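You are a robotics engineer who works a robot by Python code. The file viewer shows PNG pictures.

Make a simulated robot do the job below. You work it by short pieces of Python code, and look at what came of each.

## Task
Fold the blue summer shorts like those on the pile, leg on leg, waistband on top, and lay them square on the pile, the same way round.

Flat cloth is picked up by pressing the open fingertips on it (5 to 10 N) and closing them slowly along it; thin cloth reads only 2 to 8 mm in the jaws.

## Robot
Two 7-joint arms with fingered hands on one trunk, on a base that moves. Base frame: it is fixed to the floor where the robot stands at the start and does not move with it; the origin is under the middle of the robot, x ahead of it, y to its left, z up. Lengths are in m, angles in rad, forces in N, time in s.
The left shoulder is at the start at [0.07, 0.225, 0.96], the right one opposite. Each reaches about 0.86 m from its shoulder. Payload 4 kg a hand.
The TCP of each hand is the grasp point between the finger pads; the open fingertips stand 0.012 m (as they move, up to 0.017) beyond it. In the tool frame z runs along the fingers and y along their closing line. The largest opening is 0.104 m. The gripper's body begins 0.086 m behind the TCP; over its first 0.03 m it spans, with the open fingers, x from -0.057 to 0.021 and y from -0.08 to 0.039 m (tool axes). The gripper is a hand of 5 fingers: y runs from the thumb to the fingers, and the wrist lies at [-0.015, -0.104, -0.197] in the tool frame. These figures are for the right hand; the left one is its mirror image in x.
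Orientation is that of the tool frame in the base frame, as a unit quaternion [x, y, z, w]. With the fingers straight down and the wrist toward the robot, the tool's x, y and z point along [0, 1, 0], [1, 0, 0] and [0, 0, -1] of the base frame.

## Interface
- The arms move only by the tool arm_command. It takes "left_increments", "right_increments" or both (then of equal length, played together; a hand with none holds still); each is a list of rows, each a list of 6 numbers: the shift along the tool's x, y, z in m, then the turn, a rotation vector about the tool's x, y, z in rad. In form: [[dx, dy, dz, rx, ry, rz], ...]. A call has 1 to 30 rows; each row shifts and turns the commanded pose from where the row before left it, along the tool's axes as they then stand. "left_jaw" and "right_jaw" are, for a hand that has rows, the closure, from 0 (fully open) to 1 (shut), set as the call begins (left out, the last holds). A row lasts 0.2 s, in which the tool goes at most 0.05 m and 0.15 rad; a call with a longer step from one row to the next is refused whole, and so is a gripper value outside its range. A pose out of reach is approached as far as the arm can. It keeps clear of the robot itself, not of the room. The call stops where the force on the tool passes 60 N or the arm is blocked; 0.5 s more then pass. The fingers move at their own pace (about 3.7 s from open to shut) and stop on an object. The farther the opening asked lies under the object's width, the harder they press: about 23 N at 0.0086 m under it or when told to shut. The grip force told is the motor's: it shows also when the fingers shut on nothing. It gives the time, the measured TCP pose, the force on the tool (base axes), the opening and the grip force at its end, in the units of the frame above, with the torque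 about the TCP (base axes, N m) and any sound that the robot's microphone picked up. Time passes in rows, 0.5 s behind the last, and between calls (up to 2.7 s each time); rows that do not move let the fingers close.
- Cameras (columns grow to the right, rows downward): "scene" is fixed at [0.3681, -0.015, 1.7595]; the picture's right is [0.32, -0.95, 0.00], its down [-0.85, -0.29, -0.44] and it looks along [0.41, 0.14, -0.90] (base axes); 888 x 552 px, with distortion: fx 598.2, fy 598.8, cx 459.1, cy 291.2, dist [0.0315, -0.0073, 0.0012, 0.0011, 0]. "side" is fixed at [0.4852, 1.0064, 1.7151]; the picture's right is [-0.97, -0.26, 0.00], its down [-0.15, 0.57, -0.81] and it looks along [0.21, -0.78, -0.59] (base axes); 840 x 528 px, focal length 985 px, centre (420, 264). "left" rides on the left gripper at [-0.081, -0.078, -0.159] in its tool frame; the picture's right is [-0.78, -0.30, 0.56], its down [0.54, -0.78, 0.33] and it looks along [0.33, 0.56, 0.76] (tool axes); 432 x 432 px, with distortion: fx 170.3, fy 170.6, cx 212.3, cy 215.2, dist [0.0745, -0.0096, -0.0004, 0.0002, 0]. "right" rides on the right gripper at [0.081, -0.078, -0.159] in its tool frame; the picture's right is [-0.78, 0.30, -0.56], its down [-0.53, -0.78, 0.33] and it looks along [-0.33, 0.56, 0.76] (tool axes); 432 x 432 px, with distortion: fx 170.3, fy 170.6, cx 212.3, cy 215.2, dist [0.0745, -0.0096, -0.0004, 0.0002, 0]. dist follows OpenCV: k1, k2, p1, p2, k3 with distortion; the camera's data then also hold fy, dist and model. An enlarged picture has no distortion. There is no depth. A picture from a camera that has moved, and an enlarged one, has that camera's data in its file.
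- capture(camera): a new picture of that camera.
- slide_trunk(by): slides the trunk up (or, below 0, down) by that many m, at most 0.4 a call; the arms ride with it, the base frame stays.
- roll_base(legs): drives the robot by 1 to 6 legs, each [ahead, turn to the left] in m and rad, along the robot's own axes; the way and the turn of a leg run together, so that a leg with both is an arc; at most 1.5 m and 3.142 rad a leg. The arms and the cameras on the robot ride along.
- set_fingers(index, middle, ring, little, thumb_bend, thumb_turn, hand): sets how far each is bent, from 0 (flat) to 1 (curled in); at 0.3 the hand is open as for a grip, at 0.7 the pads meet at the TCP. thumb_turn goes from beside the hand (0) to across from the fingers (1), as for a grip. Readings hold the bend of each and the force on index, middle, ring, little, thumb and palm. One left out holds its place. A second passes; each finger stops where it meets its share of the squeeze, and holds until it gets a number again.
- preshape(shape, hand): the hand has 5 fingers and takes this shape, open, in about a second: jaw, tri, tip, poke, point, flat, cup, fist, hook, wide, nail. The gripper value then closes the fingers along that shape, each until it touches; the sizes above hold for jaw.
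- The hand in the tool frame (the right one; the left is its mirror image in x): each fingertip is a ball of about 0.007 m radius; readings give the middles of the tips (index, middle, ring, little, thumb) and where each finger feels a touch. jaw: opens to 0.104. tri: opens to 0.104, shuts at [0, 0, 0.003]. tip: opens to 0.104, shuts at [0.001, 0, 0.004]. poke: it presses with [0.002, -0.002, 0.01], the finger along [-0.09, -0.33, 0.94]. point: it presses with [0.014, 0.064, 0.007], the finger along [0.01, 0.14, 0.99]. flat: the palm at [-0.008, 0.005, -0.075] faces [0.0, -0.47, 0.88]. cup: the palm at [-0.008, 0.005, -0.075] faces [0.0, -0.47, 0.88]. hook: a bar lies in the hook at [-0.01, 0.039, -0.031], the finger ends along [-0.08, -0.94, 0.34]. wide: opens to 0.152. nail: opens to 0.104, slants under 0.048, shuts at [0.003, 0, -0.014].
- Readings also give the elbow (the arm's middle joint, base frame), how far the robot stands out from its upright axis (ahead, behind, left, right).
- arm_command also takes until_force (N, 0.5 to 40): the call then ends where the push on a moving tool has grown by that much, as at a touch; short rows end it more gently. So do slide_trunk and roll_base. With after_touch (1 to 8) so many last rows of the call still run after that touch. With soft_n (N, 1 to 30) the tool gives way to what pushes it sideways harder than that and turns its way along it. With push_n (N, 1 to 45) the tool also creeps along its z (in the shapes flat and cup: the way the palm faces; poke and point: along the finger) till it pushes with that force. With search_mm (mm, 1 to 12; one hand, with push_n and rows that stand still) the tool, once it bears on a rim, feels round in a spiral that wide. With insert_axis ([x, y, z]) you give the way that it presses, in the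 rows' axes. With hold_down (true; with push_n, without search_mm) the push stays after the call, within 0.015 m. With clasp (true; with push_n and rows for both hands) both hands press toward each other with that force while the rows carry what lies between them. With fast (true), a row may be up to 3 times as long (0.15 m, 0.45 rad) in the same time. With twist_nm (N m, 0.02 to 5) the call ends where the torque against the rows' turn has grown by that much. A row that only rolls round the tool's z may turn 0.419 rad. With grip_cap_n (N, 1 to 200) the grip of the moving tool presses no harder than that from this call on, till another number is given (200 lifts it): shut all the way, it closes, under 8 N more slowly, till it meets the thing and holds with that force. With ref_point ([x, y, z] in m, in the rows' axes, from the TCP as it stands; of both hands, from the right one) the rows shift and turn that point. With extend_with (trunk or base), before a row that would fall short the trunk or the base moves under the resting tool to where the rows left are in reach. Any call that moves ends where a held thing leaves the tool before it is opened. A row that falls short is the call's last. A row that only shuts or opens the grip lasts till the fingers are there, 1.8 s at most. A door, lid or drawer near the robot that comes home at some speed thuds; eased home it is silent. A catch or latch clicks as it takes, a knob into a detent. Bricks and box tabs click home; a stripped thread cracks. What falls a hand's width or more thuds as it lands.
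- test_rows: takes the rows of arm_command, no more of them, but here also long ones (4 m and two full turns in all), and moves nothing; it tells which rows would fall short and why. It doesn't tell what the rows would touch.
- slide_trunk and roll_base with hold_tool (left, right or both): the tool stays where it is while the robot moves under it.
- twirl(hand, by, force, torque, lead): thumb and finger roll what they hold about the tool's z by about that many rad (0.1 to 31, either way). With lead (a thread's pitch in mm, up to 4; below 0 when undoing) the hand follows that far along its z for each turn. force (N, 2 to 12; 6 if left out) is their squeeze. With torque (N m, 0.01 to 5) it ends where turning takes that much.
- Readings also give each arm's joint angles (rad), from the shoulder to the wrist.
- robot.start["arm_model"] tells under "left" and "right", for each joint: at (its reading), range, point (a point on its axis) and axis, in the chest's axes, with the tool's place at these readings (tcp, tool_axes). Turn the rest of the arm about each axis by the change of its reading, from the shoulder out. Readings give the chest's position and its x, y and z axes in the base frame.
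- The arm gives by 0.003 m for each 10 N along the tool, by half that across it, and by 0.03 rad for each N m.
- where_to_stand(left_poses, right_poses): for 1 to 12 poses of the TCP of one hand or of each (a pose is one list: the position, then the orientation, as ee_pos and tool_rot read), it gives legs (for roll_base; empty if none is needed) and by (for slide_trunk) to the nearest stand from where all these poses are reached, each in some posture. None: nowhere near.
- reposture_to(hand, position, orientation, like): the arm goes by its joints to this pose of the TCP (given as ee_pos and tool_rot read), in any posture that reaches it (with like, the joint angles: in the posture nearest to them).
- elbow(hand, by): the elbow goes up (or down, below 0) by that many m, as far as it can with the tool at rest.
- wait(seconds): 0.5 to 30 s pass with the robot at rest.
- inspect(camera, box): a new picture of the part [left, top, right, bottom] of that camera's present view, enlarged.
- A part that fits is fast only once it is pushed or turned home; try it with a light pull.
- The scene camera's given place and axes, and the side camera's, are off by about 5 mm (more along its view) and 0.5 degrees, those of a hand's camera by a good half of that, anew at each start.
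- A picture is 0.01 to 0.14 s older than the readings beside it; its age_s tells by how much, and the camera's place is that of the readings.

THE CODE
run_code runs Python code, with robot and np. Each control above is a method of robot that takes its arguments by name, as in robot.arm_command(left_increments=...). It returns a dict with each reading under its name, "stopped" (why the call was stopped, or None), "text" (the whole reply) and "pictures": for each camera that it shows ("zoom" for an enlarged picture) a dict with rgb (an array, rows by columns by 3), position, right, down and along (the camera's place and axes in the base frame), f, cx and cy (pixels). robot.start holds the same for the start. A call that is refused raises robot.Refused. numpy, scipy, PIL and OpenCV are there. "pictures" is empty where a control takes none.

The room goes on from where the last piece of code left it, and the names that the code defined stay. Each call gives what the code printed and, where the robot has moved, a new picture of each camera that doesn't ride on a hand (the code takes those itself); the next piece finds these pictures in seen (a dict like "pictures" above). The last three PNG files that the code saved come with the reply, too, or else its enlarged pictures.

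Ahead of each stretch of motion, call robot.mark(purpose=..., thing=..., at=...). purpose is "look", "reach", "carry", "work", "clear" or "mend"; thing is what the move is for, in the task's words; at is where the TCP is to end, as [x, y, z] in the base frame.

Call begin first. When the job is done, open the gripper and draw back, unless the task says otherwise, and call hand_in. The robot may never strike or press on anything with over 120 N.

Request:
begin()

```text
The code runs in /workdir/runs/start0.
time_s: 0.0
left_ee_pos: [0.5541, 0.2736, 1.0208]
left_tool_rot: [0.708, 0.706, -0.001, 0.0]
left_wrist_force: [0.0, 0.0, 0.0]
left_moment: [0.0, 0.0, 0.0]
left_opening: 0.1036
left_grip_force: 0.0
left_shape: jaw
left_bend: [0.3, 0.3, 0.3, 0.3, 0.3, 0.97]
left_finger forces: [0.0, 0.0, 0.1, 0.1, 0.0, 0.0]
left_fingertips: [[-0.0059, 0.0585, 0.0033], [0.0113, 0.0589, 0.0042], [0.0285, 0.0602, 0.0], [0.0432, 0.0571, -0.0191], [-0.0001, -0.0588, 0.002]]
left_joint angles: [1.901, 0.901, -1.194, 1.649, 1.388, -1.71, 0.7]
left_elbow: [0.275, 0.472, 1.038]
right_ee_pos: [0.4863, -0.1657, 1.0608]
right_tool_rot: [0.707, 0.707, -0.001, -0.001]
right_wrist_force: [0.0, 0.0, 0.0]
right_moment: [0.0, 0.0, 0.0]
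right_opening: 0.1036
right_grip_force: 0.1
right_shape: jaw
right_bend: [0.3, 0.3, 0.3, 0.3, 0.3, 0.97]
right_finger forces: [0.1, 0.1, 0.0, 0.0, 0.1, 0.0]
right_fingertips: [[0.006, 0.0587, 0.0024], [-0.0103, 0.0591, 0.0039], [-0.028, 0.0587, -0.0003], [-0.0433, 0.0568, -0.0189], [0.0006, -0.0586, 0.0023]]
right_joint angles: [2.241, 0.747, -1.447, 1.78, 1.62, -1.705, 1.037]
right_elbow: [0.269, -0.435, 1.12]
trunk travel left (down, up): [-0.455, 0.485]
robot x, y, heading: [-0.0012, -0.001, 0.005]
stands out: [0.63, 0.27, 0.55, 0.5]
chest position: [0.0002, -0.0, 0.9596]
chest axes: [[1.0, 0.0, -0.0002], [0.0, 1.0, 0.0], [0.0002, 0.0, 1.0]]
at 0 s; pictures: scene, side
```

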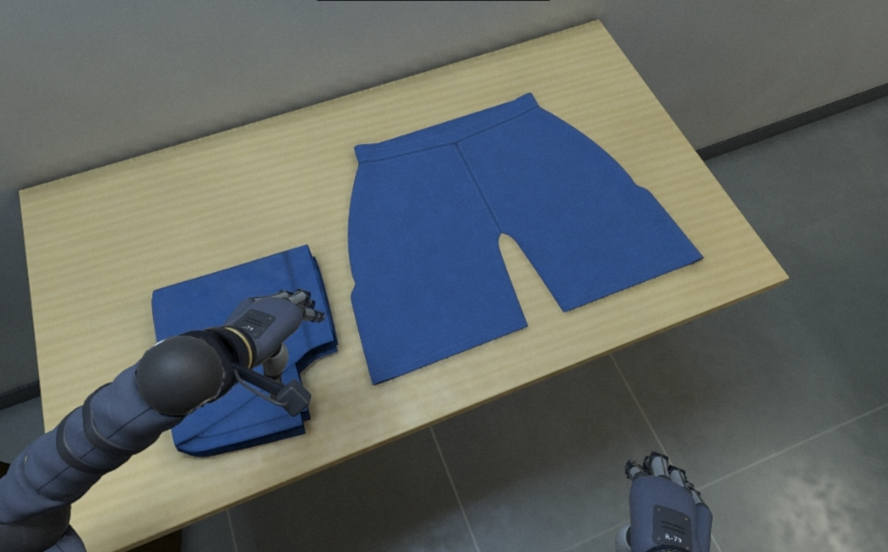

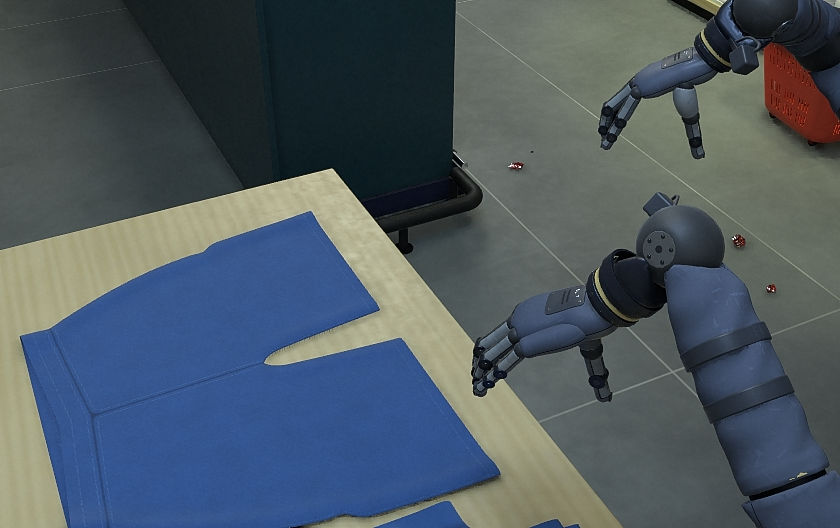

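```python
import numpy as np, cv2
from PIL import Image
print(robot.start.keys())
for k,v in robot.start['pictures'].items():
    print(k,{a:(b if a!='rgb' else b.shape) for a,b in v.items()})
print(robot.start['arm_model'])
z=robot.inspect(camera='scene',box=[120,220,380,480])
print({a:(b if a!='rgb' else b.shape) for a,b in z['pictures']['zoom'].items()})
Image.fromarray(z['pictures']['zoom']['rgb']).save('pile0.png')
l=robot.capture(camera='left'); r=robot.capture(camera='right')
Image.fromarray(l['pictures']['left']['rgb']).resize((864,864)).save('l0.png')
Image.fromarray(r['pictures']['right']['rgb']).resize((864,864)).save('r0.png')
```

```text
dict_keys(['stopped', 'text', 'time_s', 'left_ee_pos', 'left_tool_rot', 'left_wrist_force', 'left_moment', 'left_opening', 'left_grip_force', 'left_shape', 'left_bend', 'left_finger forces', 'left_fingertips', 'left_joint angles', 'left_elbow', 'right_ee_pos', 'right_tool_rot', 'right_wrist_force', 'right_moment', 'right_opening', 'right_grip_force', 'right_shape', 'right_bend', 'right_finger forces', 'right_fingertips', 'right_joint angles', 'right_elbow', 'trunk travel left (down, up)', 'robot x, y, heading', 'stands out', 'chest position', 'chest axes', 'pictures', 'arm_model'])
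scene {'position': array([ 0.3681, -0.015 ,  1.7595]), 'right': array([ 0.3218, -0.9468,  0.    ]), 'down': array([-0.8523, -0.2897, -0.4355]), 'along': array([ 0.4123,  0.1402, -0.9002]), 'f': 598.2, 'cx': 459.1, 'cy': 291.2, 'fy': 598.8, 'dist': array([ 0.0315, -0.0073,  0.0012,  0.0011,  0.    ]), 'model': 'radial', 'age_s': 0.029, 'rgb': (552, 888, 3)}
right {'position': array([ 0.4071, -0.0841,  1.2208]), 'right': array([ 0.2969, -0.7767,  0.5555]), 'down': array([-0.7772, -0.5345, -0.332 ]), 'along': array([ 0.5548, -0.3331, -0.7623]), 'f': 170.3, 'cx': 212.3, 'cy': 215.2, 'fy': 170.6, 'dist': array([ 0.0745, -0.0096, -0.0004,  0.0002,  0.    ]), 'model': 'radial', 'age_s': 0.026, 'rgb': (432, 432, 3)}
left {'position': array([0.4756, 0.1937, 1.1814]), 'right': array([-0.2982, -0.7757, -0.5562]), 'down': array([-0.7765,  0.536 , -0.3312]), 'along': array([ 0.5551,  0.3333, -0.7622]), 'f': 170.3, 'cx': 212.3, 'cy': 215.2, 'fy': 170.6, 'dist': array([ 0.0745, -0.0096, -0.0004,  0.0002,  0.    ]), 'model': 'radial', 'age_s': 0.021, 'rgb': (432, 432, 3)}
side {'position': array([0.4852, 1.0064, 1.7151]), 'right': array([-0.9662, -0.258 ,  0.    ]), 'down': array([-0.1525,  0.571 , -0.8066]), 'along': array([ 0.2081, -0.7793, -0.591 ]), 'f': 985.3, 'cx': 420.0, 'cy': 264.0, 'age_s': 0.026, 'rgb': (528, 840, 3)}
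{'left': {'at': [1.90119, 0.90024, -1.19433, 1.64951, 1.38841, -1.70955, 0.699], 'range': [[-1.15192, 2.96706], [-0.40143, 2.56563], [-2.56563, 2.56563], [0.03491, 2.51327], [-2.86234, 2.86234], [-2.00713, 2.00713], [-3.00197, 3.00197]], 'point': [[0.0698, 0.155, 0.0001], [0.0698, 0.225, 0.0001], [0.128, 0.3025, 0.0201], [0.2752, 0.4719, 0.0783], [0.3396, 0.4234, 0.1395], [0.4496, 0.2889, 0.2589], [0.4826, 0.2888, 0.2149]], 'axis': [[0.0, -1.0, 0.0], [-0.3245, 0.0, 0.9459], [-0.5878, -0.7834, -0.2017], [0.5742, -0.2285, -0.7862], [-0.5219, 0.6378, -0.5665], [-0.5161, -0.7648, -0.3855], [-0.6004, 0.0021, 0.7997]], 'slides': [False, False, False, False, False, False, False], 'tcp': [0.5537, 0.2735, 0.0615], 'tool_axes': [[0.002, 1.0, -0.0011], [1.0, -0.002, -0.0017], [-0.0017, -0.0011, -1.0]]}, 'right': {'at': [2.241, 0.74787, -1.4474, 1.78006, 1.61897, -1.70501, 1.0369], 'range': [[-1.15192, 2.96706], [-0.40143, 2.56563], [-2.56563, 2.56563], [0.03491, 2.51327], [-2.86234, 2.86234], [-2.00713, 2.00713], [-3.00197, 3.00197]], 'point': [[0.0698, -0.155, 0.0001], [0.0698, -0.225, 0.0001], [0.1267, -0.2924, 0.0452], [0.2685, -0.4349, 0.1607], [0.3136, -0.3606, 0.2124], [0.3817, -0.1808, 0.2988], [0.4148, -0.1808, 0.2548]], 'axis': [[0.0, -1.0, 0.0], [0.6214, 0.0, -0.7835], [0.5745, -0.6801, 0.4555], [-0.6822, -0.0902, 0.7256], [0.3231, 0.853, 0.4098], [0.688, -0.5091, 0.5172], [0.6007, -0.0003, -0.7995]], 'slides': [False, False, False, False, False, False, False], 'tcp': [0.4859, -0.1658, 0.1014], 'tool_axes': [[0.0004, 1.0, -0.0001], [1.0, -0.0004, -0.0014], [-0.0014, -0.0001, -1.0]]}}
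{'position': array([ 0.3681, -0.015 ,  1.7595]), 'right': array([ 0.3218, -0.9468,  0.    ]), 'down': array([-0.8523, -0.2897, -0.4355]), 'along': array([ 0.4123,  0.1402, -0.9002]), 'f': 1269.5, 'cx': 884.8, 'cy': 150.8, 'age_s': 0.029, 'rgb': (549, 888, 3)}
at 0 s; pictures: pile0.png, l0.png, r0.png
```

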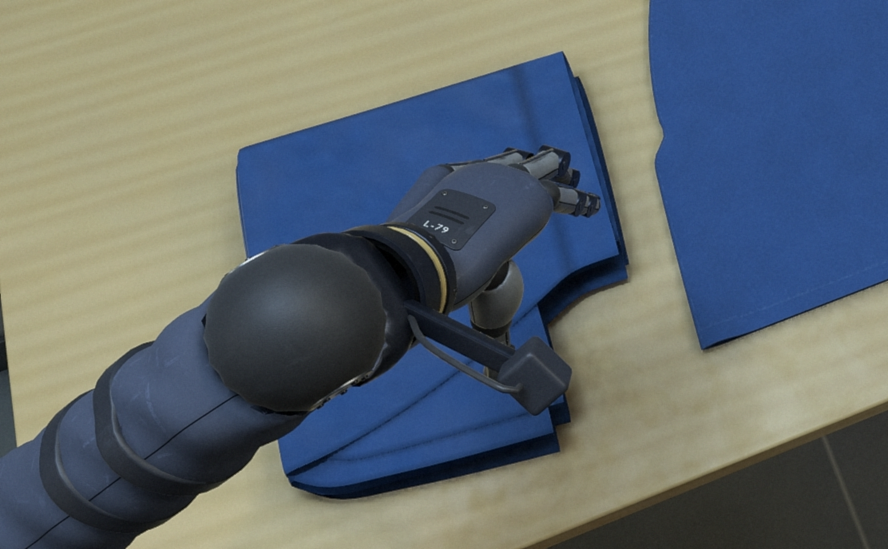

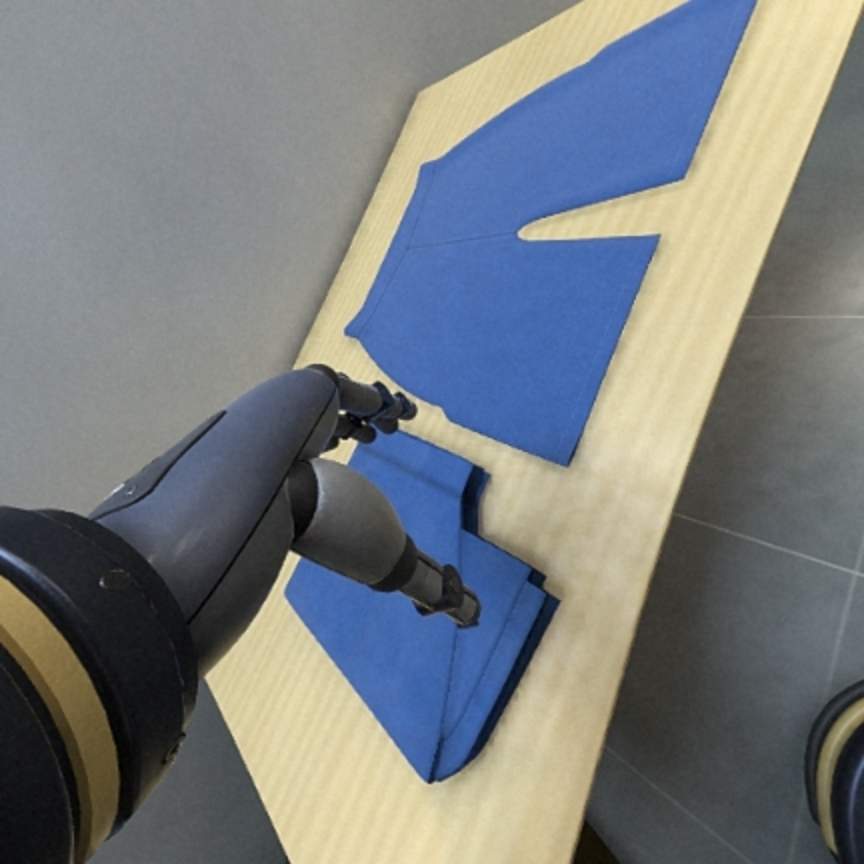

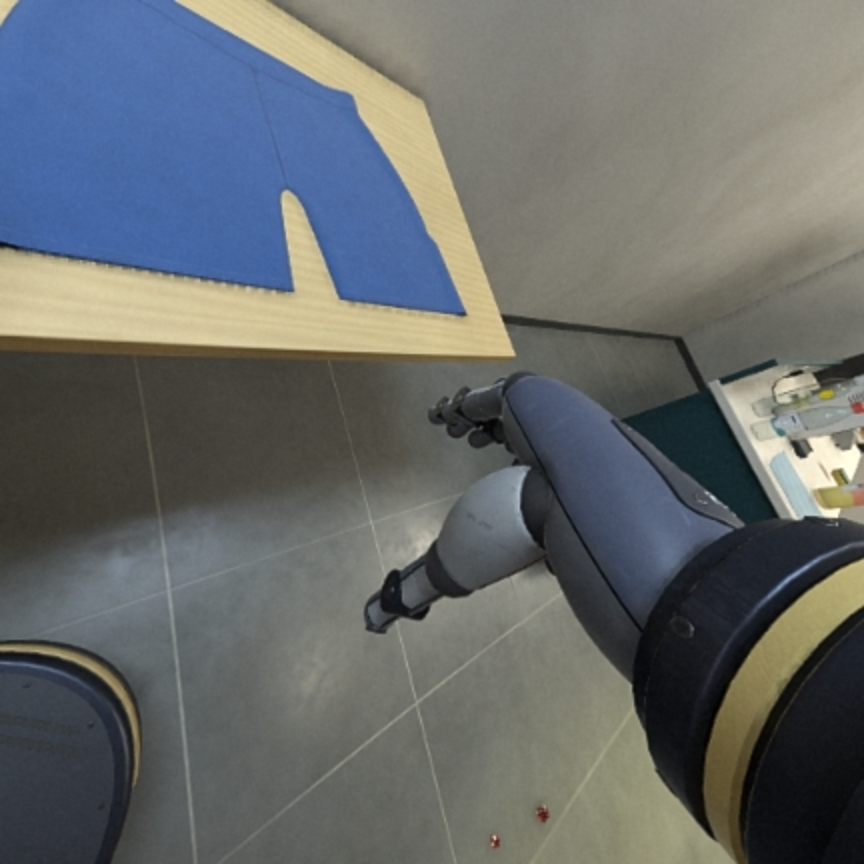

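```python
from scipy.spatial.transform import Rotation as R
def Kd(p):
    K=np.array([[p['f'],0,p['cx']],[0,p.get('fy',p['f']),p['cy']],[0,0,1.]])
    return K,np.array(p.get('dist',np.zeros(5)),float)
def Rc(p): return np.array([p['right'],p['down'],p['along']],float)
def ray(p,uv):
    K,d=Kd(p); n=cv2.undistortPoints(np.array([[uv]],float),K,d)[0,0]
    v=Rc(p).T@np.array([n[0],n[1],1]); return np.array(p['position']),v/np.linalg.norm(v)
def onz(p,uv,z):
    o,v=ray(p,uv); return o+v*(z-o[2])/v[2]
def proj(p,P):
    P=np.atleast_2d(P).astype(float); K,d=Kd(p)
    c=(P-np.array(p['position']))@Rc(p).T
    x=c[:,0]/c[:,2];y=c[:,1]/c[:,2];r2=x*x+y*y
    k=1+d[0]*r2+d[1]*r2**2+d[4]*r2**3
    xd=x*k+2*d[2]*x*y+d[3]*(r2+2*x*x); yd=y*k+d[2]*(r2+2*y*y)+2*d[3]*x*y
    out=np.c_[K[0,0]*xd+K[0,2],K[1,1]*yd+K[1,2]]
    out[(c[:,2]<=0.01)|(r2>4)]=-1000
    return out
def tri(obs):
    A=np.zeros((3,3));b=np.zeros(3)
    rs=[ray(p,uv) for p,uv in obs]
    for o,v in rs:
        M=np.eye(3)-np.outer(v,v);A+=M;b+=M@o
    X=np.linalg.solve(A,b)
    return X,[round(float(np.linalg.norm(np.cross(X-o,v))),4) for o,v in rs]
S=robot.start['pictures']
sc,sd,lc,rc=S['scene'],S['side'],S['left'],S['right']
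print('table corner NR',tri([(sc,(789,278)),(sd,(332,168)),(rc,(257,178))]))
print('R hem outer',tri([(sc,(703,258)),(sd,(312,211)),(rc,(233,157.5))]))
print('R hem inner',tri([(sc,(565,311)),(sd,(379,310)),(rc,(170,149)),(lc,(342,90))]))
print('L hem inner',tri([(sc,(527,326)),(sd,(402,338)),(rc,(146,145.5)),(lc,(330,117))]))
print('L hem outer',tri([(sc,(373,384)),(sd,(500,475)),(lc,(284,233))]))
print('crotch',tri([(sc,(503,233)),(sd,(264,362)),(lc,(259,117)),(rc,(143,95))]))
print('waist R',tri([(sc,(531,93)),(sd,(21,335)),(lc,(211,82)),(rc,(176,47))]))
print('waist L',tri([(sc,(355,146)),(lc,(172,165))]))
print('table far R',tri([(sc,(598,19)),(lc,(209,46)),(rc,(212,50))]))
print('pile corner',tri([(sc,(307,245)),(sd,(448,501))]))
```

```text
table corner NR (array([ 1.01947353, -0.40869954,  0.81114099]), [0.0045, 0.0111, 0.0084])
R hem outer (array([ 1.00332645, -0.25940323,  0.81944041]), [0.0019, 0.0089, 0.0072])
R hem inner (array([ 0.82786703, -0.05102731,  0.80911837]), [0.0025, 0.008, 0.0035, 0.0076])
L hem inner (array([0.77814894, 0.00327536, 0.81332696]), [0.0025, 0.0067, 0.0051, 0.0077])
L hem outer (array([0.59778251, 0.21320222, 0.82025465]), [0.004, 0.0013, 0.004])
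crotch (array([0.94387704, 0.0978023 , 0.80909262]), [0.0033, 0.0095, 0.0066, 0.0069])
waist R (array([1.28446965, 0.14304451, 0.81942376]), [0.007, 0.0101, 0.0057, 0.0062])
waist L (array([1.02037607, 0.4215528 , 0.83833735]), [0.0019, 0.0019])
table far R (array([1.5500596 , 0.06001257, 0.80839105]), [0.004, 0.0063, 0.0024])
pile corner (array([0.6757459 , 0.35824084, 0.96167126]), [0.0532, 0.0532])
at 0 s; pictures: none, as the robot has not moved
```

```python
ZT=0.812
def topdown(p,z,c,ang,size,res=0.001,grid=0.1):
    # picture up = direction ang ; picture left = ang+90deg
    u=np.array([np.cos(ang),np.sin(ang)]);l=np.array([-u[1],u[0]])
    W=int(size[0]/res);H=int(size[1]/res)
    jj,ii=np.meshgrid(np.arange(W),np.arange(H))
    XY=np.array(c)+((H/2-ii)*res)[...,None]*u+((W/2-jj)*res)[...,None]*l
    P=np.c_[XY.reshape(-1,2),np.full(W*H,z)]
    uv=proj(p,P).astype(np.float32).reshape(H,W,2)
    im=cv2.remap(p['rgb'],uv[...,0],uv[...,1],cv2.INTER_CUBIC)
    return im
for n,uv in dict(NR=(789,278),FR=(598,19),FL=(19,190),near=(120,550),leftedge=(45,430)).items():
    print(n,onz(sc,uv,ZT))
a=onz(sc,(789,278),ZT);b=onz(sc,(120,550),ZT);d=b-a;print(np.degrees(np.arctan2(d[1],d[0]))-90)
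a=onz(sc,(598,19),ZT);b=onz(sc,(19,190),ZT);d=b-a;print(np.degrees(np.arctan2(d[1],d[0]))-90)
```

```text
NR [ 1.01374553 -0.40877053  0.812     ]
FR [1.54175892 0.05640783 0.812     ]
FL [0.73594729 0.98914783 0.812     ]
near [0.25396957 0.46227778 0.812     ]
leftedge [0.36610026 0.66881913 0.812     ]
41.09671602193262
40.824351590267696
at 0 s; pictures: none, as the robot has not moved
```

```python
TA=np.radians(41.0)
U=np.array([np.cos(TA),np.sin(TA),0]);V=np.array([-np.sin(TA),np.cos(TA),0]);Z=np.array([0,0,1.])
def T(P): P=np.array(P); return np.array([P@U,P@V,P[2]])   # base -> table axes
def B(u,v,z): return u*U+v*V+z*Z
def view(p,z,u0,u1,v0,v1,res=0.001,grid=0.05,name=None,gain=1.0,pts=None):
    c=B((u0+u1)/2,(v0+v1)/2,0)[:2]
    im=topdown(p,z,c,TA,(v1-v0,u1-u0),res)
    im=np.clip(im*gain,0,255).astype(np.uint8).copy()
    H,W=im.shape[:2]
    if grid:
      for u in np.arange(np.ceil(u0/grid)*grid,u1,grid):
        i=int(round((u1-u)/res)); cv2.line(im,(0,i),(12,i),(255,0,0),1); cv2.putText(im,'%.2f'%u,(14,i+4),0,0.4,(255,0,0),1)
        for v in np.arange(np.ceil(v0/grid)*grid,v1,grid):
            j=int(round((v1-v)/res)); cv2.circle(im,(j,i),1,(255,60,60),-1)
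      for v in np.arange(np.ceil(v0/grid)*grid,v1,grid):
        j=int(round((v1-v)/res)); cv2.line(im,(j,0),(j,10),(255,0,0),1); cv2.putText(im,'%.2f'%v,(j-16,22),0,0.4,(255,0,0),1)
    if pts is not None:
        for q in pts: cv2.circle(im,(int(round((v1-q[1])/res)),int(round((u1-q[0])/res))),3,(255,255,0),1)
    if name: Image.fromarray(im).save(name)
    return im
view(sc,ZT,0.45,1.25,-1.02,0.33,0.001,name='a.png')
view(lc,ZT+0.02,0.45,1.0,-0.35,0.3,0.0007,name='b.png')
view(sd,ZT,0.45,1.25,-1.02,0.0,0.001,name='c.png')
for n,uv in dict(NR=(789,278),FR=(598,19),FL=(19,190),near=(120,550)).items(): print(n,T(onz(sc,uv,ZT)))
```

```text
NR [ 0.49690587 -0.97357994  0.812     ]
FR [ 1.20058709 -0.96891333  0.812     ]
FL [1.20436584 0.26369448 0.812     ]
near [0.49495478 0.18226644 0.812     ]
at 0 s; pictures: a.png, b.png, c.png
```

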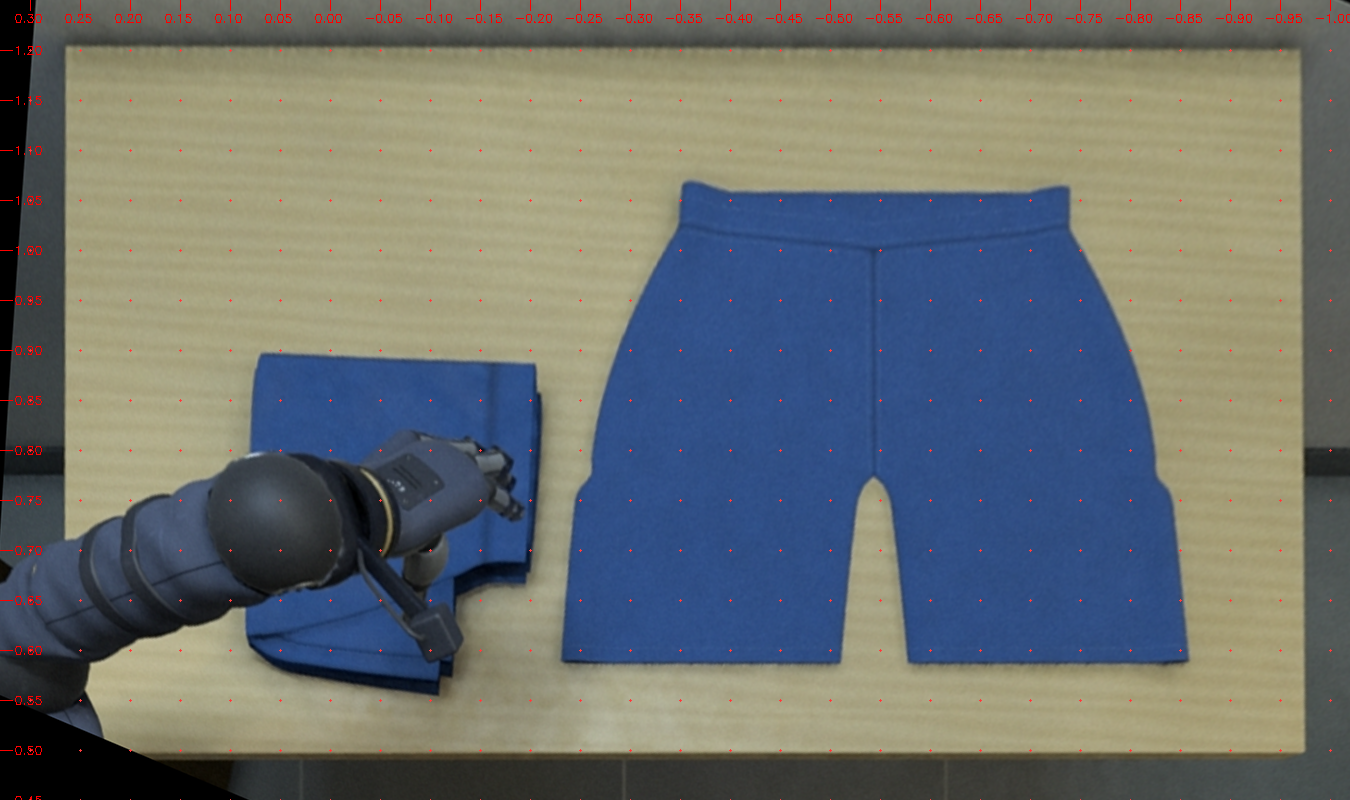

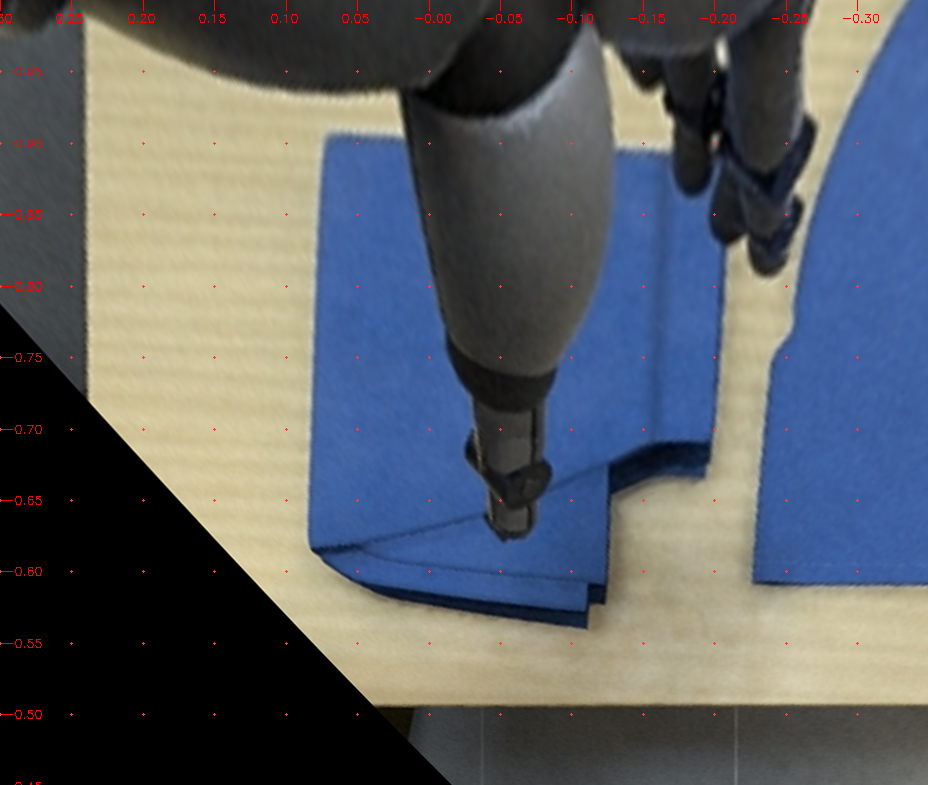

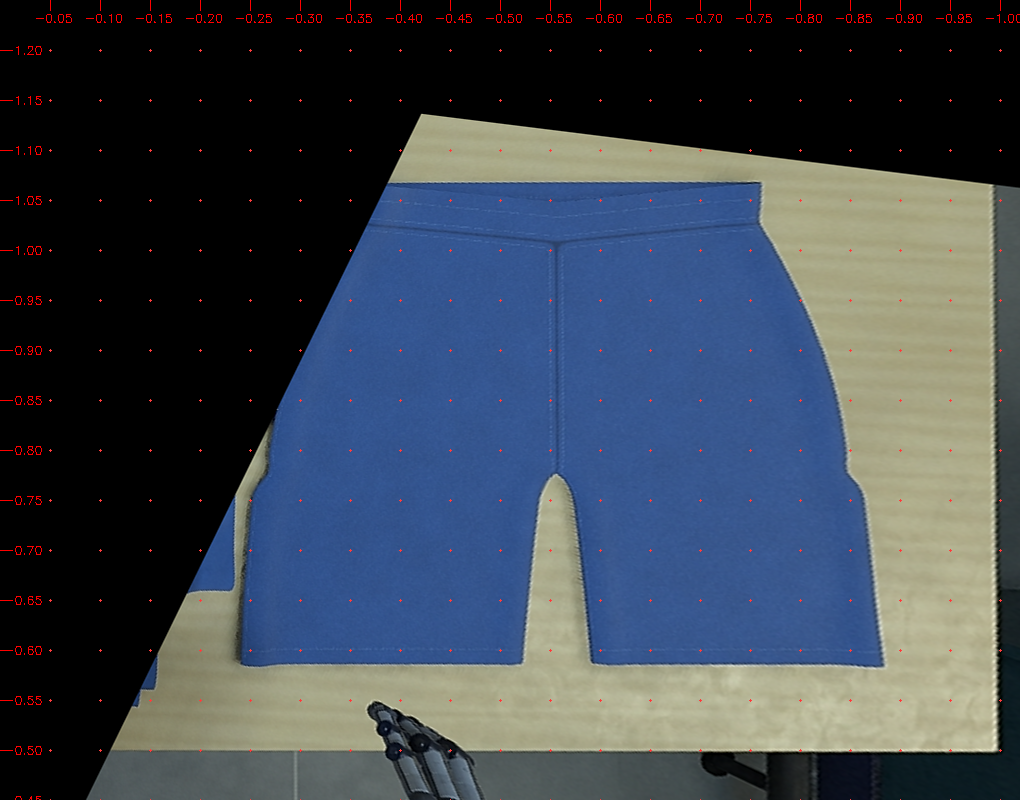

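```python
def zoom(cam,box,name=None,gain=1.0):
    p=robot.inspect(camera=cam,box=box)['pictures']['zoom']
    if name: Image.fromarray(np.clip(p['rgb']*gain,0,255).astype(np.uint8)).save(name)
    return p
z1=zoom('scene',[0,380,280,552],'a.png',1.8)
z2=zoom('left',[130,190,330,432],'b.png',1.2)
z3=zoom('scene',[230,225,400,470],'c.png',1.5)
for uv in [(0,320),(30,325),(55,340),(70,370),(65,400),(50,428)]:
    print([np.round(onz(rc,uv,z),3) for z in (0.1,0.2,0.3)])
for uv in [(431,340),(410,355),(402,380),(408,405),(420,425)]:
    print([np.round(onz(lc,uv,z),3) for z in (0.1,0.2,0.3)])
```

```text
[array([0.251, 0.094, 0.1  ]), array([0.265, 0.078, 0.2  ]), array([0.279, 0.062, 0.3  ])]
[array([0.257, 0.003, 0.1  ]), array([ 0.271, -0.005,  0.2  ]), array([ 0.284, -0.012,  0.3  ])]
[array([ 0.231, -0.107,  0.1  ]), array([ 0.247, -0.105,  0.2  ]), array([ 0.263, -0.103,  0.3  ])]
[array([ 0.157, -0.222,  0.1  ]), array([ 0.179, -0.21 ,  0.2  ]), array([ 0.202, -0.198,  0.3  ])]
[array([ 0.077, -0.266,  0.1  ]), array([ 0.107, -0.25 ,  0.2  ]), array([ 0.136, -0.233,  0.3  ])]
[array([ 0.008, -0.27 ,  0.1  ]), array([ 0.043, -0.253,  0.2  ]), array([ 0.079, -0.236,  0.3  ])]
[array([0.271, 0.052, 0.1  ]), array([0.29 , 0.065, 0.2  ]), array([0.309, 0.078, 0.3  ])]
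[array([0.245, 0.135, 0.1  ]), array([0.267, 0.141, 0.2  ]), array([0.288, 0.146, 0.3  ])]
[array([0.19 , 0.207, 0.1  ]), array([0.216, 0.206, 0.2  ]), array([0.242, 0.204, 0.3  ])]
[array([0.132, 0.238, 0.1  ]), array([0.164, 0.234, 0.2  ]), array([0.196, 0.23 , 0.3  ])]
[array([0.088, 0.243, 0.1  ]), array([0.124, 0.238, 0.2  ]), array([0.16 , 0.234, 0.3  ])]
at 0 s; pictures: a.png, b.png, c.png
```

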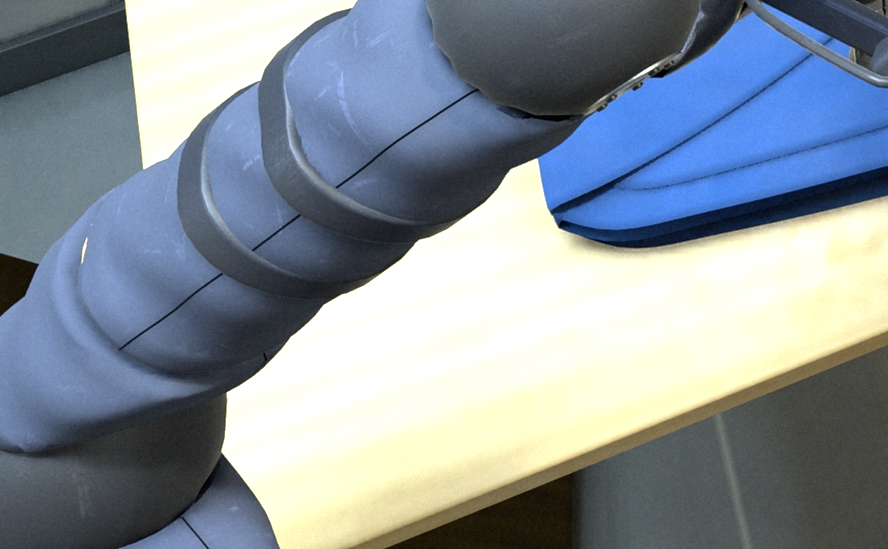

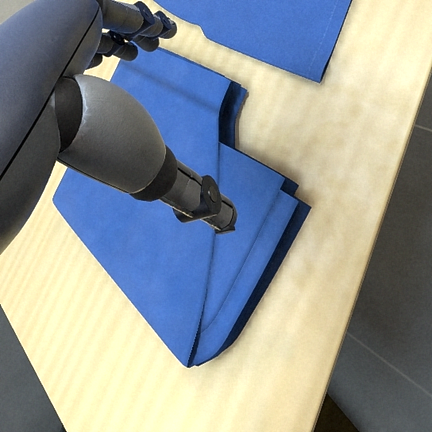

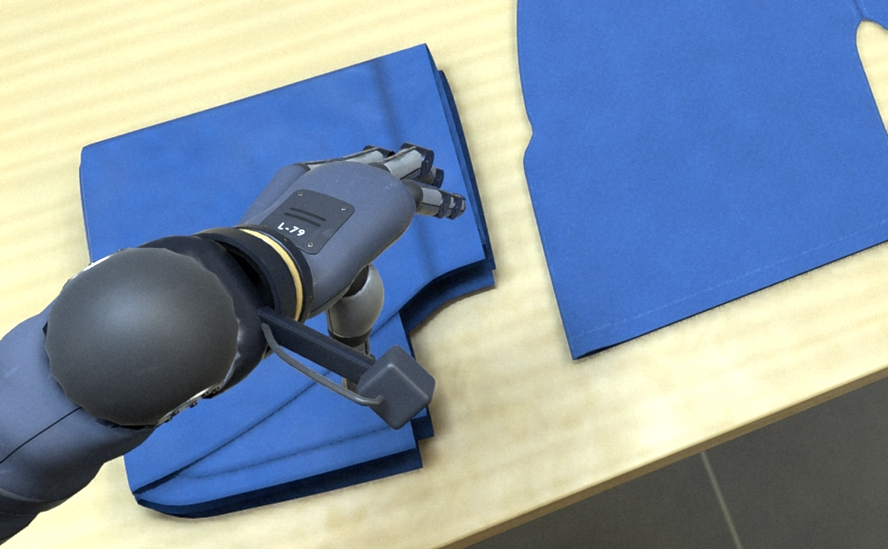

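```python
z4=zoom('left',[260,372,340,432],'b.png',2.5)
for z in (0,0.1,0.3,0.5):
    print(z,'scene',[np.round(T(onz(z1,uv,z))[:2],3) for uv in [(574,470),(572,548),(0,254),(38,264)]],'left',[np.round(T(onz(lc,uv,z))[:2],3) for uv in [(294,411),(310,431)]])
# pile points
for n,a,b in [('waist outer top',(482,258),(230,81)),('waist outer bottom',(495,287),(249,92)),('hem2 top',(417,441),(299,199)),('hem2 bot',(423,468),(311,207)),('crease near top',(133,492),(189,366))]:
    X,e=tri([(z3,a),(z2,b)]);print(n,np.round(T(X),3),e)
z5=zoom('side',[340,440,640,528],'c.png',1.2)
```

```text
0 scene [array([0.682, 0.394]), array([0.621, 0.407]), array([1.058, 0.836]), array([1.036, 0.805])] left [array([0.541, 0.429]), array([0.471, 0.443])]
0.1 scene [array([0.658, 0.357]), array([0.601, 0.37 ]), array([1.013, 0.774]), array([0.992, 0.745])] left [array([0.536, 0.379]), array([0.472, 0.391])]
0.3 scene [array([0.611, 0.284]), array([0.561, 0.295]), array([0.923, 0.65 ]), array([0.905, 0.625])] left [array([0.527, 0.278]), array([0.475, 0.288])]
0.5 scene [array([0.564, 0.21 ]), array([0.521, 0.22 ]), array([0.834, 0.526]), array([0.818, 0.504])] left [array([0.518, 0.177]), array([0.477, 0.185])]
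waist outer top [ 0.666 -0.195  0.869] [0.003, 0.003]
waist outer bottom [ 0.662 -0.194  0.824] [0.0039, 0.0039]
hem2 top [ 0.586 -0.104  0.775] [0.0007, 0.0007]
hem2 bot [ 0.587 -0.091  0.702] [0.0009, 0.0009]
crease near top [0.606 0.073 0.842] [0.0034, 0.0034]
at 0 s; pictures: b.png, c.png
```

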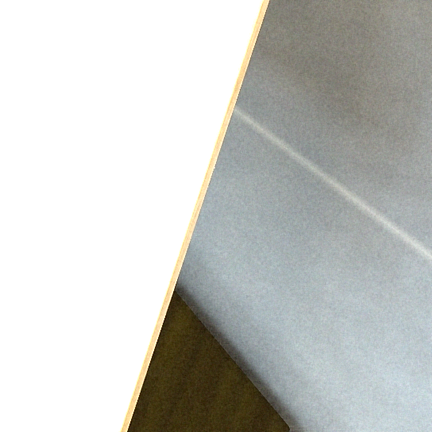

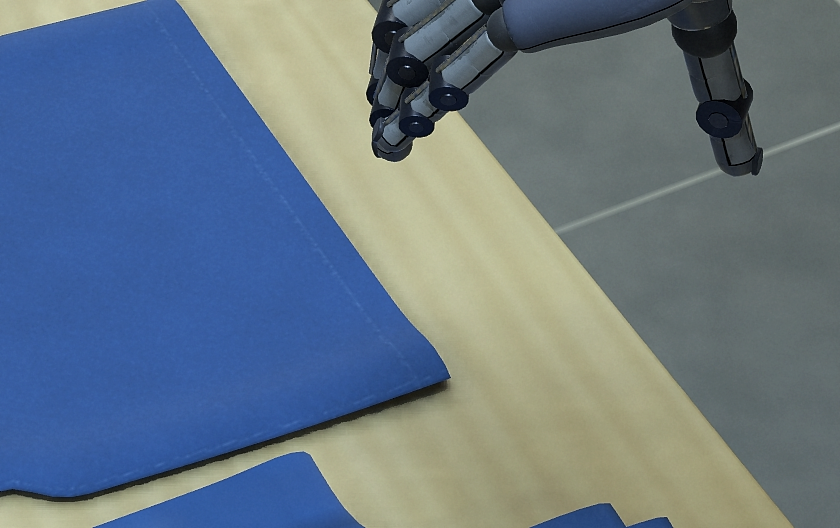

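```python
import time
from scipy.spatial.transform import Slerp
R0=R.from_matrix(np.array([[0,1,0],[1,0,0],[0,0,-1.]]).T)
def ori(yaw=0,roll=0,pitch=0):
    # yaw: about vertical, from the table's u axis; roll: about table u (fold sense); pitch: fingers lean forward
    return R.from_rotvec(U*np.radians(roll))*R.from_rotvec(Z*(TA+np.radians(yaw)))*R.from_rotvec([0,-np.radians(pitch),0])*R0
def rows_from(p0,r0,poses):
    out=[]
    for p,r in poses:
        out.append([float(x) for x in np.r_[r0.inv().apply(p-p0),(r0.inv()*r).as_rotvec()]]);p0,r0=p,r
    return out
last=robot.start
def cur(h,rd=None):
    rd=rd or last
    return np.array(rd[h+'_ee_pos'],float),R.from_quat(rd[h+'_tool_rot'])
def virt(stand,pose,rd=None):
    # the pose as it would lie for the robot now, if the robot stood at stand=(u,v,heading deg from u,chest z)
    rd=rd or last
    x,y,h=rd['robot x, y, heading'];cz=rd['chest position'][2]
    Rv=R.from_rotvec(Z*(h-(TA+np.radians(stand[2]))))
    return Rv.apply(pose[0]-B(stand[0],stand[1],stand[3]))+np.array([x,y,cz]),Rv*pose[1]
def vtest(stand,Ls,Rs):
    kw={}
    if Ls: kw['left_increments']=rows_from(*cur('left'),[virt(stand,p) for p in Ls])
    if Rs: kw['right_increments']=rows_from(*cur('right'),[virt(stand,p) for p in Rs])
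    return robot.test_rows(**kw)
VA=-0.547
def arc(u,d,yaw,roll,n=6,hk=0.95,z0=0.83,zend=0.85,dend=0.015):
    out=[(B(u,VA+d,z0+0.08),ori(yaw)),(B(u,VA+d,z0),ori(yaw))]
    for s in np.linspace(0,1,n+1)[1:]:
        a=np.pi*s;dd=d-dend*s
        out.append((B(u,VA+dd*np.cos(a),z0+(zend-z0)*s+hk*dd*np.sin(a)),ori(yaw,roll*s)))
    return out
t=time.time()
r=vtest((0.25,-0.5,-20,1.15),arc(1.0,0.18,0,35),arc(0.655,0.29,30,40))
print(time.time()-t,r)
```

```text
0.7045941352844238 {'stopped': None, 'text': "left hand would fall short: row 7, 8 (row 7: the arm is stretched; short by 0.064 m and 0.087 rad; no clear posture reaches the last pose from here; it does with the base 0.2 m ahead and 0.0 to the left; with extend_with the robot looks for a place from which the rows are in reach)\nright hand would fall short: row 1, 2, 3 (row 1: the arm would meet the robot's body; short by 0.105 m and 0.14 rad; another posture of the arm reaches the last pose; with extend_with the robot looks for a place from which the rows are in reach)\nleft fingertips at the last pose, as now bent (base frame): [[0.831, 0.077, 0.654], [0.827, 0.091, 0.663], [0.824, 0.103, 0.676], [0.821, 0.103, 0.7], [0.72, 0.041, 0.658]]\nright fingertips at the last pose, as now bent (base frame): [[0.525, -0.12, 0.68], [0.537, -0.126, 0.67], [0.55, -0.136, 0.663], [0.564, -0.156, 0.669], [0.45, -0.2, 0.639]]", 'left hand would fall short': 'row 7, 8 (row 7: the arm is stretched; short by 0.064 m and 0.087 rad; no clear posture reaches the last pose from here; it does with the base 0.2 m ahead and 0.0 to the left; with extend_with the robot looks for a place from which the rows are in reach)', 'right hand would fall short': "row 1, 2, 3 (row 1: the arm would meet the robot's body; short by 0.105 m and 0.14 rad;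 another posture of the arm reaches the last pose; with extend_with the robot looks for a place from which the rows are in reach)", 'left fingertips at the last pose, as now bent (base frame)': [[0.831, 0.077, 0.654], [0.827, 0.091, 0.663], [0.824, 0.103, 0.676], [0.821, 0.103, 0.7], [0.72, 0.041, 0.658]], 'right fingertips at the last pose, as now bent (base frame)': [[0.525, -0.12, 0.68], [0.537, -0.126, 0.67], [0.55, -0.136, 0.663], [0.564, -0.156, 0.669], [0.45, -0.2, 0.639]], 'pictures': {}}
at 0 s; pictures: scene, side
```

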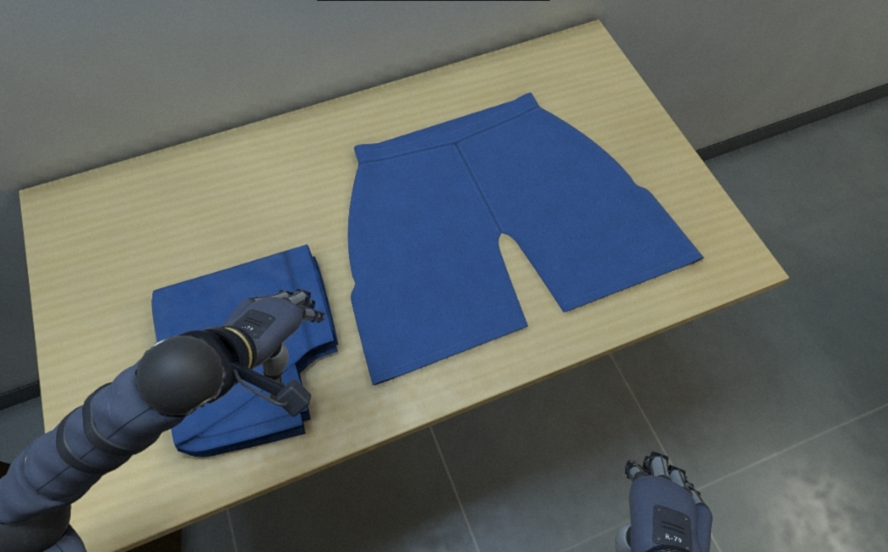

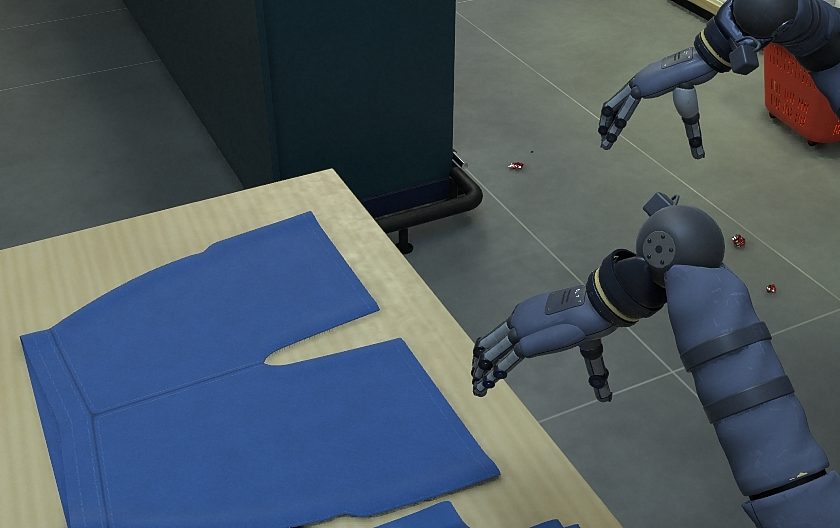

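```python
AM=robot.start['arm_model']
def rotm(a,t):
    K=np.array([[0,-a[2],a[1]],[a[2],0,-a[0]],[-a[1],a[0],0]]);return np.eye(3)+np.sin(t)*K+(1-np.cos(t))*K@K
MD={h:dict(at=np.array(m['at']),rg=np.array(m['range']),pt=np.array(m['point']),ax=np.array([np.array(a)/np.linalg.norm(a) for a in m['axis']]),tcp=np.array(m['tcp']),Rt=R.from_matrix(np.array(m['tool_axes']).T).as_matrix()) for h,m in AM.items()}
def fk(h,q):
    m=MD[h];Rr=np.eye(3);t=np.zeros(3);P=[];A=[]
    for i in range(7):
        P.append(Rr@m['pt'][i]+t);A.append(Rr@m['ax'][i])
        Ri=rotm(m['ax'][i],q[i]-m['at'][i]);t=Rr@(m['pt'][i]-Ri@m['pt'][i])+t;Rr=Rr@Ri
    return Rr@m['tcp']+t,Rr@m['Rt'],np.array(P),np.array(A)
def rv(M):
    c=np.clip((np.trace(M)-1)/2,-1,1);a=np.arccos(c)
    w=np.array([M[2,1]-M[1,2],M[0,2]-M[2,0],M[1,0]-M[0,1]])
    return w*(0.5 if a<1e-6 else a/(2*np.sin(a)+1e-12))
def ik(h,p,Rm,q,it=40,ns=0.05):
    m=MD[h];q=q.copy();mid=m['rg'].mean(1);hr=np.diff(m['rg'])[:,0]/2
    for k in range(it):
        x,Rx,P,A=fk(h,q);e=np.r_[p-x,0.3*rv(Rm@Rx.T)]
        if np.linalg.norm(e)<3e-4 and k>5: break
        J=np.r_[np.cross(A,x-P).T,0.3*A.T]
        s=(q-mid)/hr;w=1/(1+50*np.maximum(0,np.abs(s)-0.85)/0.15)
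        Jp=(w[:,None]*J.T)@np.linalg.inv(J@(w[:,None]*J.T)+1e-4*np.eye(6))
        dq=Jp@e+(np.eye(7)-Jp@J)@(-ns*s**5*4)
        dq*=min(1,0.35/np.abs(dq).max())
        q=np.clip(q+dq,m['rg'][:,0]+0.03,m['rg'][:,1]-0.03)
    x,Rx,P,A=fk(h,q);e=np.r_[p-x,0.3*rv(Rm@Rx.T)]
    return q,np.linalg.norm(e),(x,Rx,P)
def caps(h,f):
    x,Rx,P=f;s=1 if h=='right' else -1
    return [(P[1],P[3],0.06),(P[3],P[5],0.05),(P[5],P[6],0.05),(P[6],x+Rx@[-0.015*s,0.01,-0.07],0.045),(x+Rx@[0.081*s,-0.078,-0.159],x+Rx@[0.081*s,-0.078,-0.16],0.03),(x+Rx@[-0.015*s,0.03,-0.05],x+Rx@[0,0,-0.01],0.025)]
tt=np.linspace(0,1,9)[:,None]
def cd(a,b):
    A=a[0]+tt*(a[1]-a[0]);d=b[1]-b[0];s=np.clip((A-b[0])@d/(d@d),0,1)
    return np.linalg.norm(A-b[0]-s[:,None]*d,axis=1).min()-a[2]-b[2]
TORSO=[(np.array([0.02,-0.07,0]),np.array([0.02,0.07,0]),0.12),(np.array([0,0,0.]),np.array([0,0,-0.6]),0.12)]
def tochest(stand,pose):
    Rv=R.from_rotvec(-Z*(TA+np.radians(stand[2])))
    return Rv.apply(pose[0]-B(stand[0],stand[1],stand[3])),(Rv*pose[1]).as_matrix()
def evalp(stand,Ls,Rs,q0=None,verbose=False):
    q={h:MD[h]['at'].copy() for h in MD} if q0 is None else dict(q0)
    err=0;cl=1;jm=9;tb=1
    for pl,pr in zip(Ls,Rs):
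        C={};es=[]
        for h,p in (('left',pl),('right',pr)):
            q[h],e,f=ik(h,*tochest(stand,p),q[h]);err=max(err,e);C[h]=caps(h,f);es.append(e)
            jm=min(jm,(q[h]-MD[h]['rg'][:,0]).min(),(MD[h]['rg'][:,1]-q[h]).min())
            tb=min(tb,f[2][3][2]+stand[3]-0.06-ZT)
        c=min(cd(a,b) for a in C['left'] for b in C['right'])
        c2=min(cd(a,b) for h in C for a in C[h][1:] for b in TORSO)
        cl=min(cl,c,c2)
        if verbose: print(np.round(es,3),round(c,3),round(c2,3),np.round(q['left'],2),np.round(q['right'],2))
        if err>0.02 and not verbose: break
    return round(err,4),round(cl,3),round(jm,2),round(tb,3)
import itertools
t=time.time();res=[]
for assign in ('LW','RW'):
  for v,hd,cz in itertools.product((-0.35,-0.45,-0.55,-0.65,-0.75),((-45,-30,-15,0) if assign=='LW' else (0,15,30,45)),(1.1,1.25)):
    for yw,yh in (((0,0),(0,45),(-25,25),(-25,60)) if assign=='LW' else ((0,0),(30,0),(30,-40),(45,30))):
        W=arc(1.0,0.18,yw,35,n=4)[1:];H=arc(0.655,0.29,yh,40,n=4)[1:]
        e=evalp((0.27,v,hd,cz),*((W,H) if assign=='LW' else (H,W)))
        if e[0]<0.004: res.append((e,assign,v,hd,cz,yw,yh))
print(time.time()-t,len(res))
for r in sorted(res,key=lambda r:-r[0][1])[:30]: print(r)
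```

```text
4.7807066440582275 0
at 0 s; pictures: none, as the robot has not moved
```

```python
W=arc(1.0,0.18,0,35,n=4)[1:];H=arc(0.655,0.29,30,40,n=4)[1:]
print(evalp((0.27,-0.55,-20,1.15),W,H,verbose=True))
print(ori(0).as_matrix().round(2), R0.as_matrix())
P=MD['left']['pt'];print([np.linalg.norm(P[i+1]-P[i]).round(3) for i in range(6)],np.linalg.norm(P[3]-P[1]),np.linalg.norm(P[5]-P[3]))
print(MD['left']['Rt'].T@(P[5]-MD['left']['tcp']),MD['left']['Rt'].T@(P[6]-MD['left']['tcp']))
```

```text
[0.   0.24] 0.154 0.137 [ 1.2   1.07 -1.42  1.49  0.87 -0.95  0.99] [ 0.97 -0.37 -1.73  1.29  0.54 -1.44  1.11]
[0.    0.003] -0.019 0.098 [ 1.45  0.93 -1.39  1.53  0.89 -1.38  0.93] [ 1.89 -0.36 -1.57  1.64  1.18 -1.05  1.4 ]
[0. 0.] 0.092 0.125 [ 1.6   0.52 -1.47  1.28  0.86 -1.61  0.95] [ 1.85  0.35 -1.42  2.1   1.36 -0.96  1.18]
[0. 0.] 0.123 0.183 [ 1.56  0.03 -1.57  0.72  0.79 -1.56  0.89] [ 1.51  1.03 -1.43  2.17  1.74 -0.67  0.37]
[0.033 0.   ] 0.143 0.179 [ 1.36 -0.37 -1.53  0.06  0.56 -1.26  0.75] [ 0.84  1.07 -1.24  1.82  2.29 -0.57 -0.66]
(np.float64(0.2404), np.float64(-0.019), np.float64(0.03), np.float64(0.107))
[[-0.66  0.75  0.  ]
 [ 0.75  0.66  0.  ]
 [ 0.    0.   -1.  ]] [[ 0.  1.  0.]
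 [ 1.  0.  0.]
 [ 0.  0. -1.]]
[np.float64(0.07), np.float64(0.099), np.float64(0.232), np.float64(0.101), np.float64(0.211), np.float64(0.055)] 0.3305510701843211 0.31067783957018885
[ 0.01497438 -0.10446582 -0.19723943] [ 0.01498883 -0.07139098 -0.15329554]
at 0 s; pictures: none, as the robot has not moved
```

```python
def arc2(u,d,yaw0,yaw1,roll,n=4,hk=0.95,z0=0.83,zend=0.85,dend=0.02):
    out=[(B(u,VA+d,z0),ori(yaw0))]
    for s in np.linspace(0,1,n+1)[1:]:
        a=np.pi*s;dd=d-dend*s
        out.append((B(u,VA+dd*np.cos(a),z0+(zend-z0)*s+hk*dd*np.sin(a)),ori(yaw0+(yaw1-yaw0)*s,roll*s)))
    return out
def score(x,assign,ub,rw,rh,verbose=False):
    v,hd,cz,yw,dw,yh,dh=x
    W=arc2(1.0,0.18,yw,yw+dw,rw);H=arc2(0.655,0.29,yh,yh+dh,rh)
    Ls,Rs=(W,H) if assign=='LW' else (H,W)
    q={h:MD[h]['at'].copy() for h in MD};c=0;st=(ub,v,hd,cz)
    for pl,pr in zip(Ls,Rs):
        C={};es=[]
        for h,p in (('left',pl),('right',pr)):
            q[h],e,f=ik(h,*tochest(st,p),q[h],it=20);C[h]=caps(h,f);es.append(e)
            c+=10*max(0,e-0.001)+0.3*max(0,0.45-q[h][3])+0.3*max(0,-0.3-q[h][1])+3*max(0,0.05-(f[2][3][2]+cz-0.06-ZT))
        cl=min(cd(a,b) for a in C['left'] for b in C['right'])
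        c+=3*max(0,0.04-cl)
        if verbose: print(np.round(es,3),round(cl,3),np.round(q['left'],2),np.round(q['right'],2))
    return c+0.0005*(abs(dw)+abs(dh))
rng=np.random.default_rng(0)
def cem(f,mu,sg,lo,hi,n=40,it=10):
    mu=np.array(mu,float);sg=np.array(sg,float);best=(9e9,None)
    for k in range(it):
        X=np.clip(mu+sg*rng.standard_normal((n,len(mu))),lo,hi);s=np.array([f(x) for x in X]);o=np.argsort(s)
        if s[o[0]]<best[0]: best=(s[o[0]],X[o[0]])
        E=X[o[:8]];mu=E.mean(0);sg=0.6*E.std(0)+0.45*sg
    return best
lo=[-1,-70,1.0,-70,-30,-90,-30];hi=[-0.1,60,1.4,70,30,90,30]
t=time.time()
for assign,mu in (('LW',[-0.5,-15,1.15,0,0,45,0]),('RW',[-0.65,20,1.15,20,0,-30,0])):
    b=cem(lambda x:score(x,assign,0.30,30,35),mu,[0.1,15,0.08,25,15,25,15],lo,hi)
    print(assign,b[0].round(3),b[1].round(2),time.time()-t);score(b[1],assign,0.30,30,35,True)
```

```text
LW 0.373 [ -0.45 -21.02   1.12 -19.02 -12.26  64.75   9.15] 8.721537590026855
[0.    0.002] 0.049 [ 1.24  1.02 -1.39  1.62  0.96 -0.98  0.77] [ 1.15 -0.34 -1.57  1.57  0.91 -1.11  0.43]
[0. 0.] 0.065 [ 1.5   0.84 -1.35  1.57  1.06 -1.34  0.67] [ 1.44 -0.09 -1.19  1.87  1.31 -1.23  0.4 ]
[0. 0.] 0.13 [ 1.65  0.42 -1.42  1.22  1.07 -1.49  0.62] [ 1.38  0.46 -0.84  2.01  1.82 -1.29  0.01]
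[0. 0.] 0.146 [ 1.62 -0.09 -1.49  0.55  1.03 -1.4   0.42] [ 0.96  0.87 -0.58  1.82  2.16 -1.43 -0.68]
[0.031 0.   ] 0.14 [ 1.46 -0.26 -1.55  0.32  0.93 -1.26  0.37] [ 0.6   0.83 -0.54  1.42  2.19 -1.55 -1.3 ]
RW 0.688 [ -0.79  30.19   1.23  36.17   6.89 -28.99 -12.98] 18.04904055595398
[0.    0.062] 0.174 [ 1.    0.93 -1.32  1.34  1.79 -0.81 -0.88] [ 1.27 -0.13 -1.76  0.33  1.18 -0.6   0.67]
[0. 0.] 0.157 [ 1.38  1.01 -1.32  1.88  1.53 -1.11 -0.28] [ 1.43  0.06 -1.6   0.58  1.26 -0.74  0.56]
[0. 0.] 0.142 [ 1.66  0.55 -1.37  2.14  1.37 -1.41  0.39] [ 1.46  0.62 -1.57  1.3   1.14 -0.71  0.77]
[0. 0.] 0.059 [ 1.71 -0.14 -1.62  1.95  1.19 -1.48  0.81] [ 1.29  0.97 -1.54  1.52  1.21 -0.43  0.62]
[0.003 0.   ] 0.086 [ 0.74 -0.36 -1.61  1.54  0.29 -1.76  0.32] [ 1.35  0.93 -2.05  1.33  1.15  0.18  0.83]
at 0 s; pictures: none, as the robot has not moved
```

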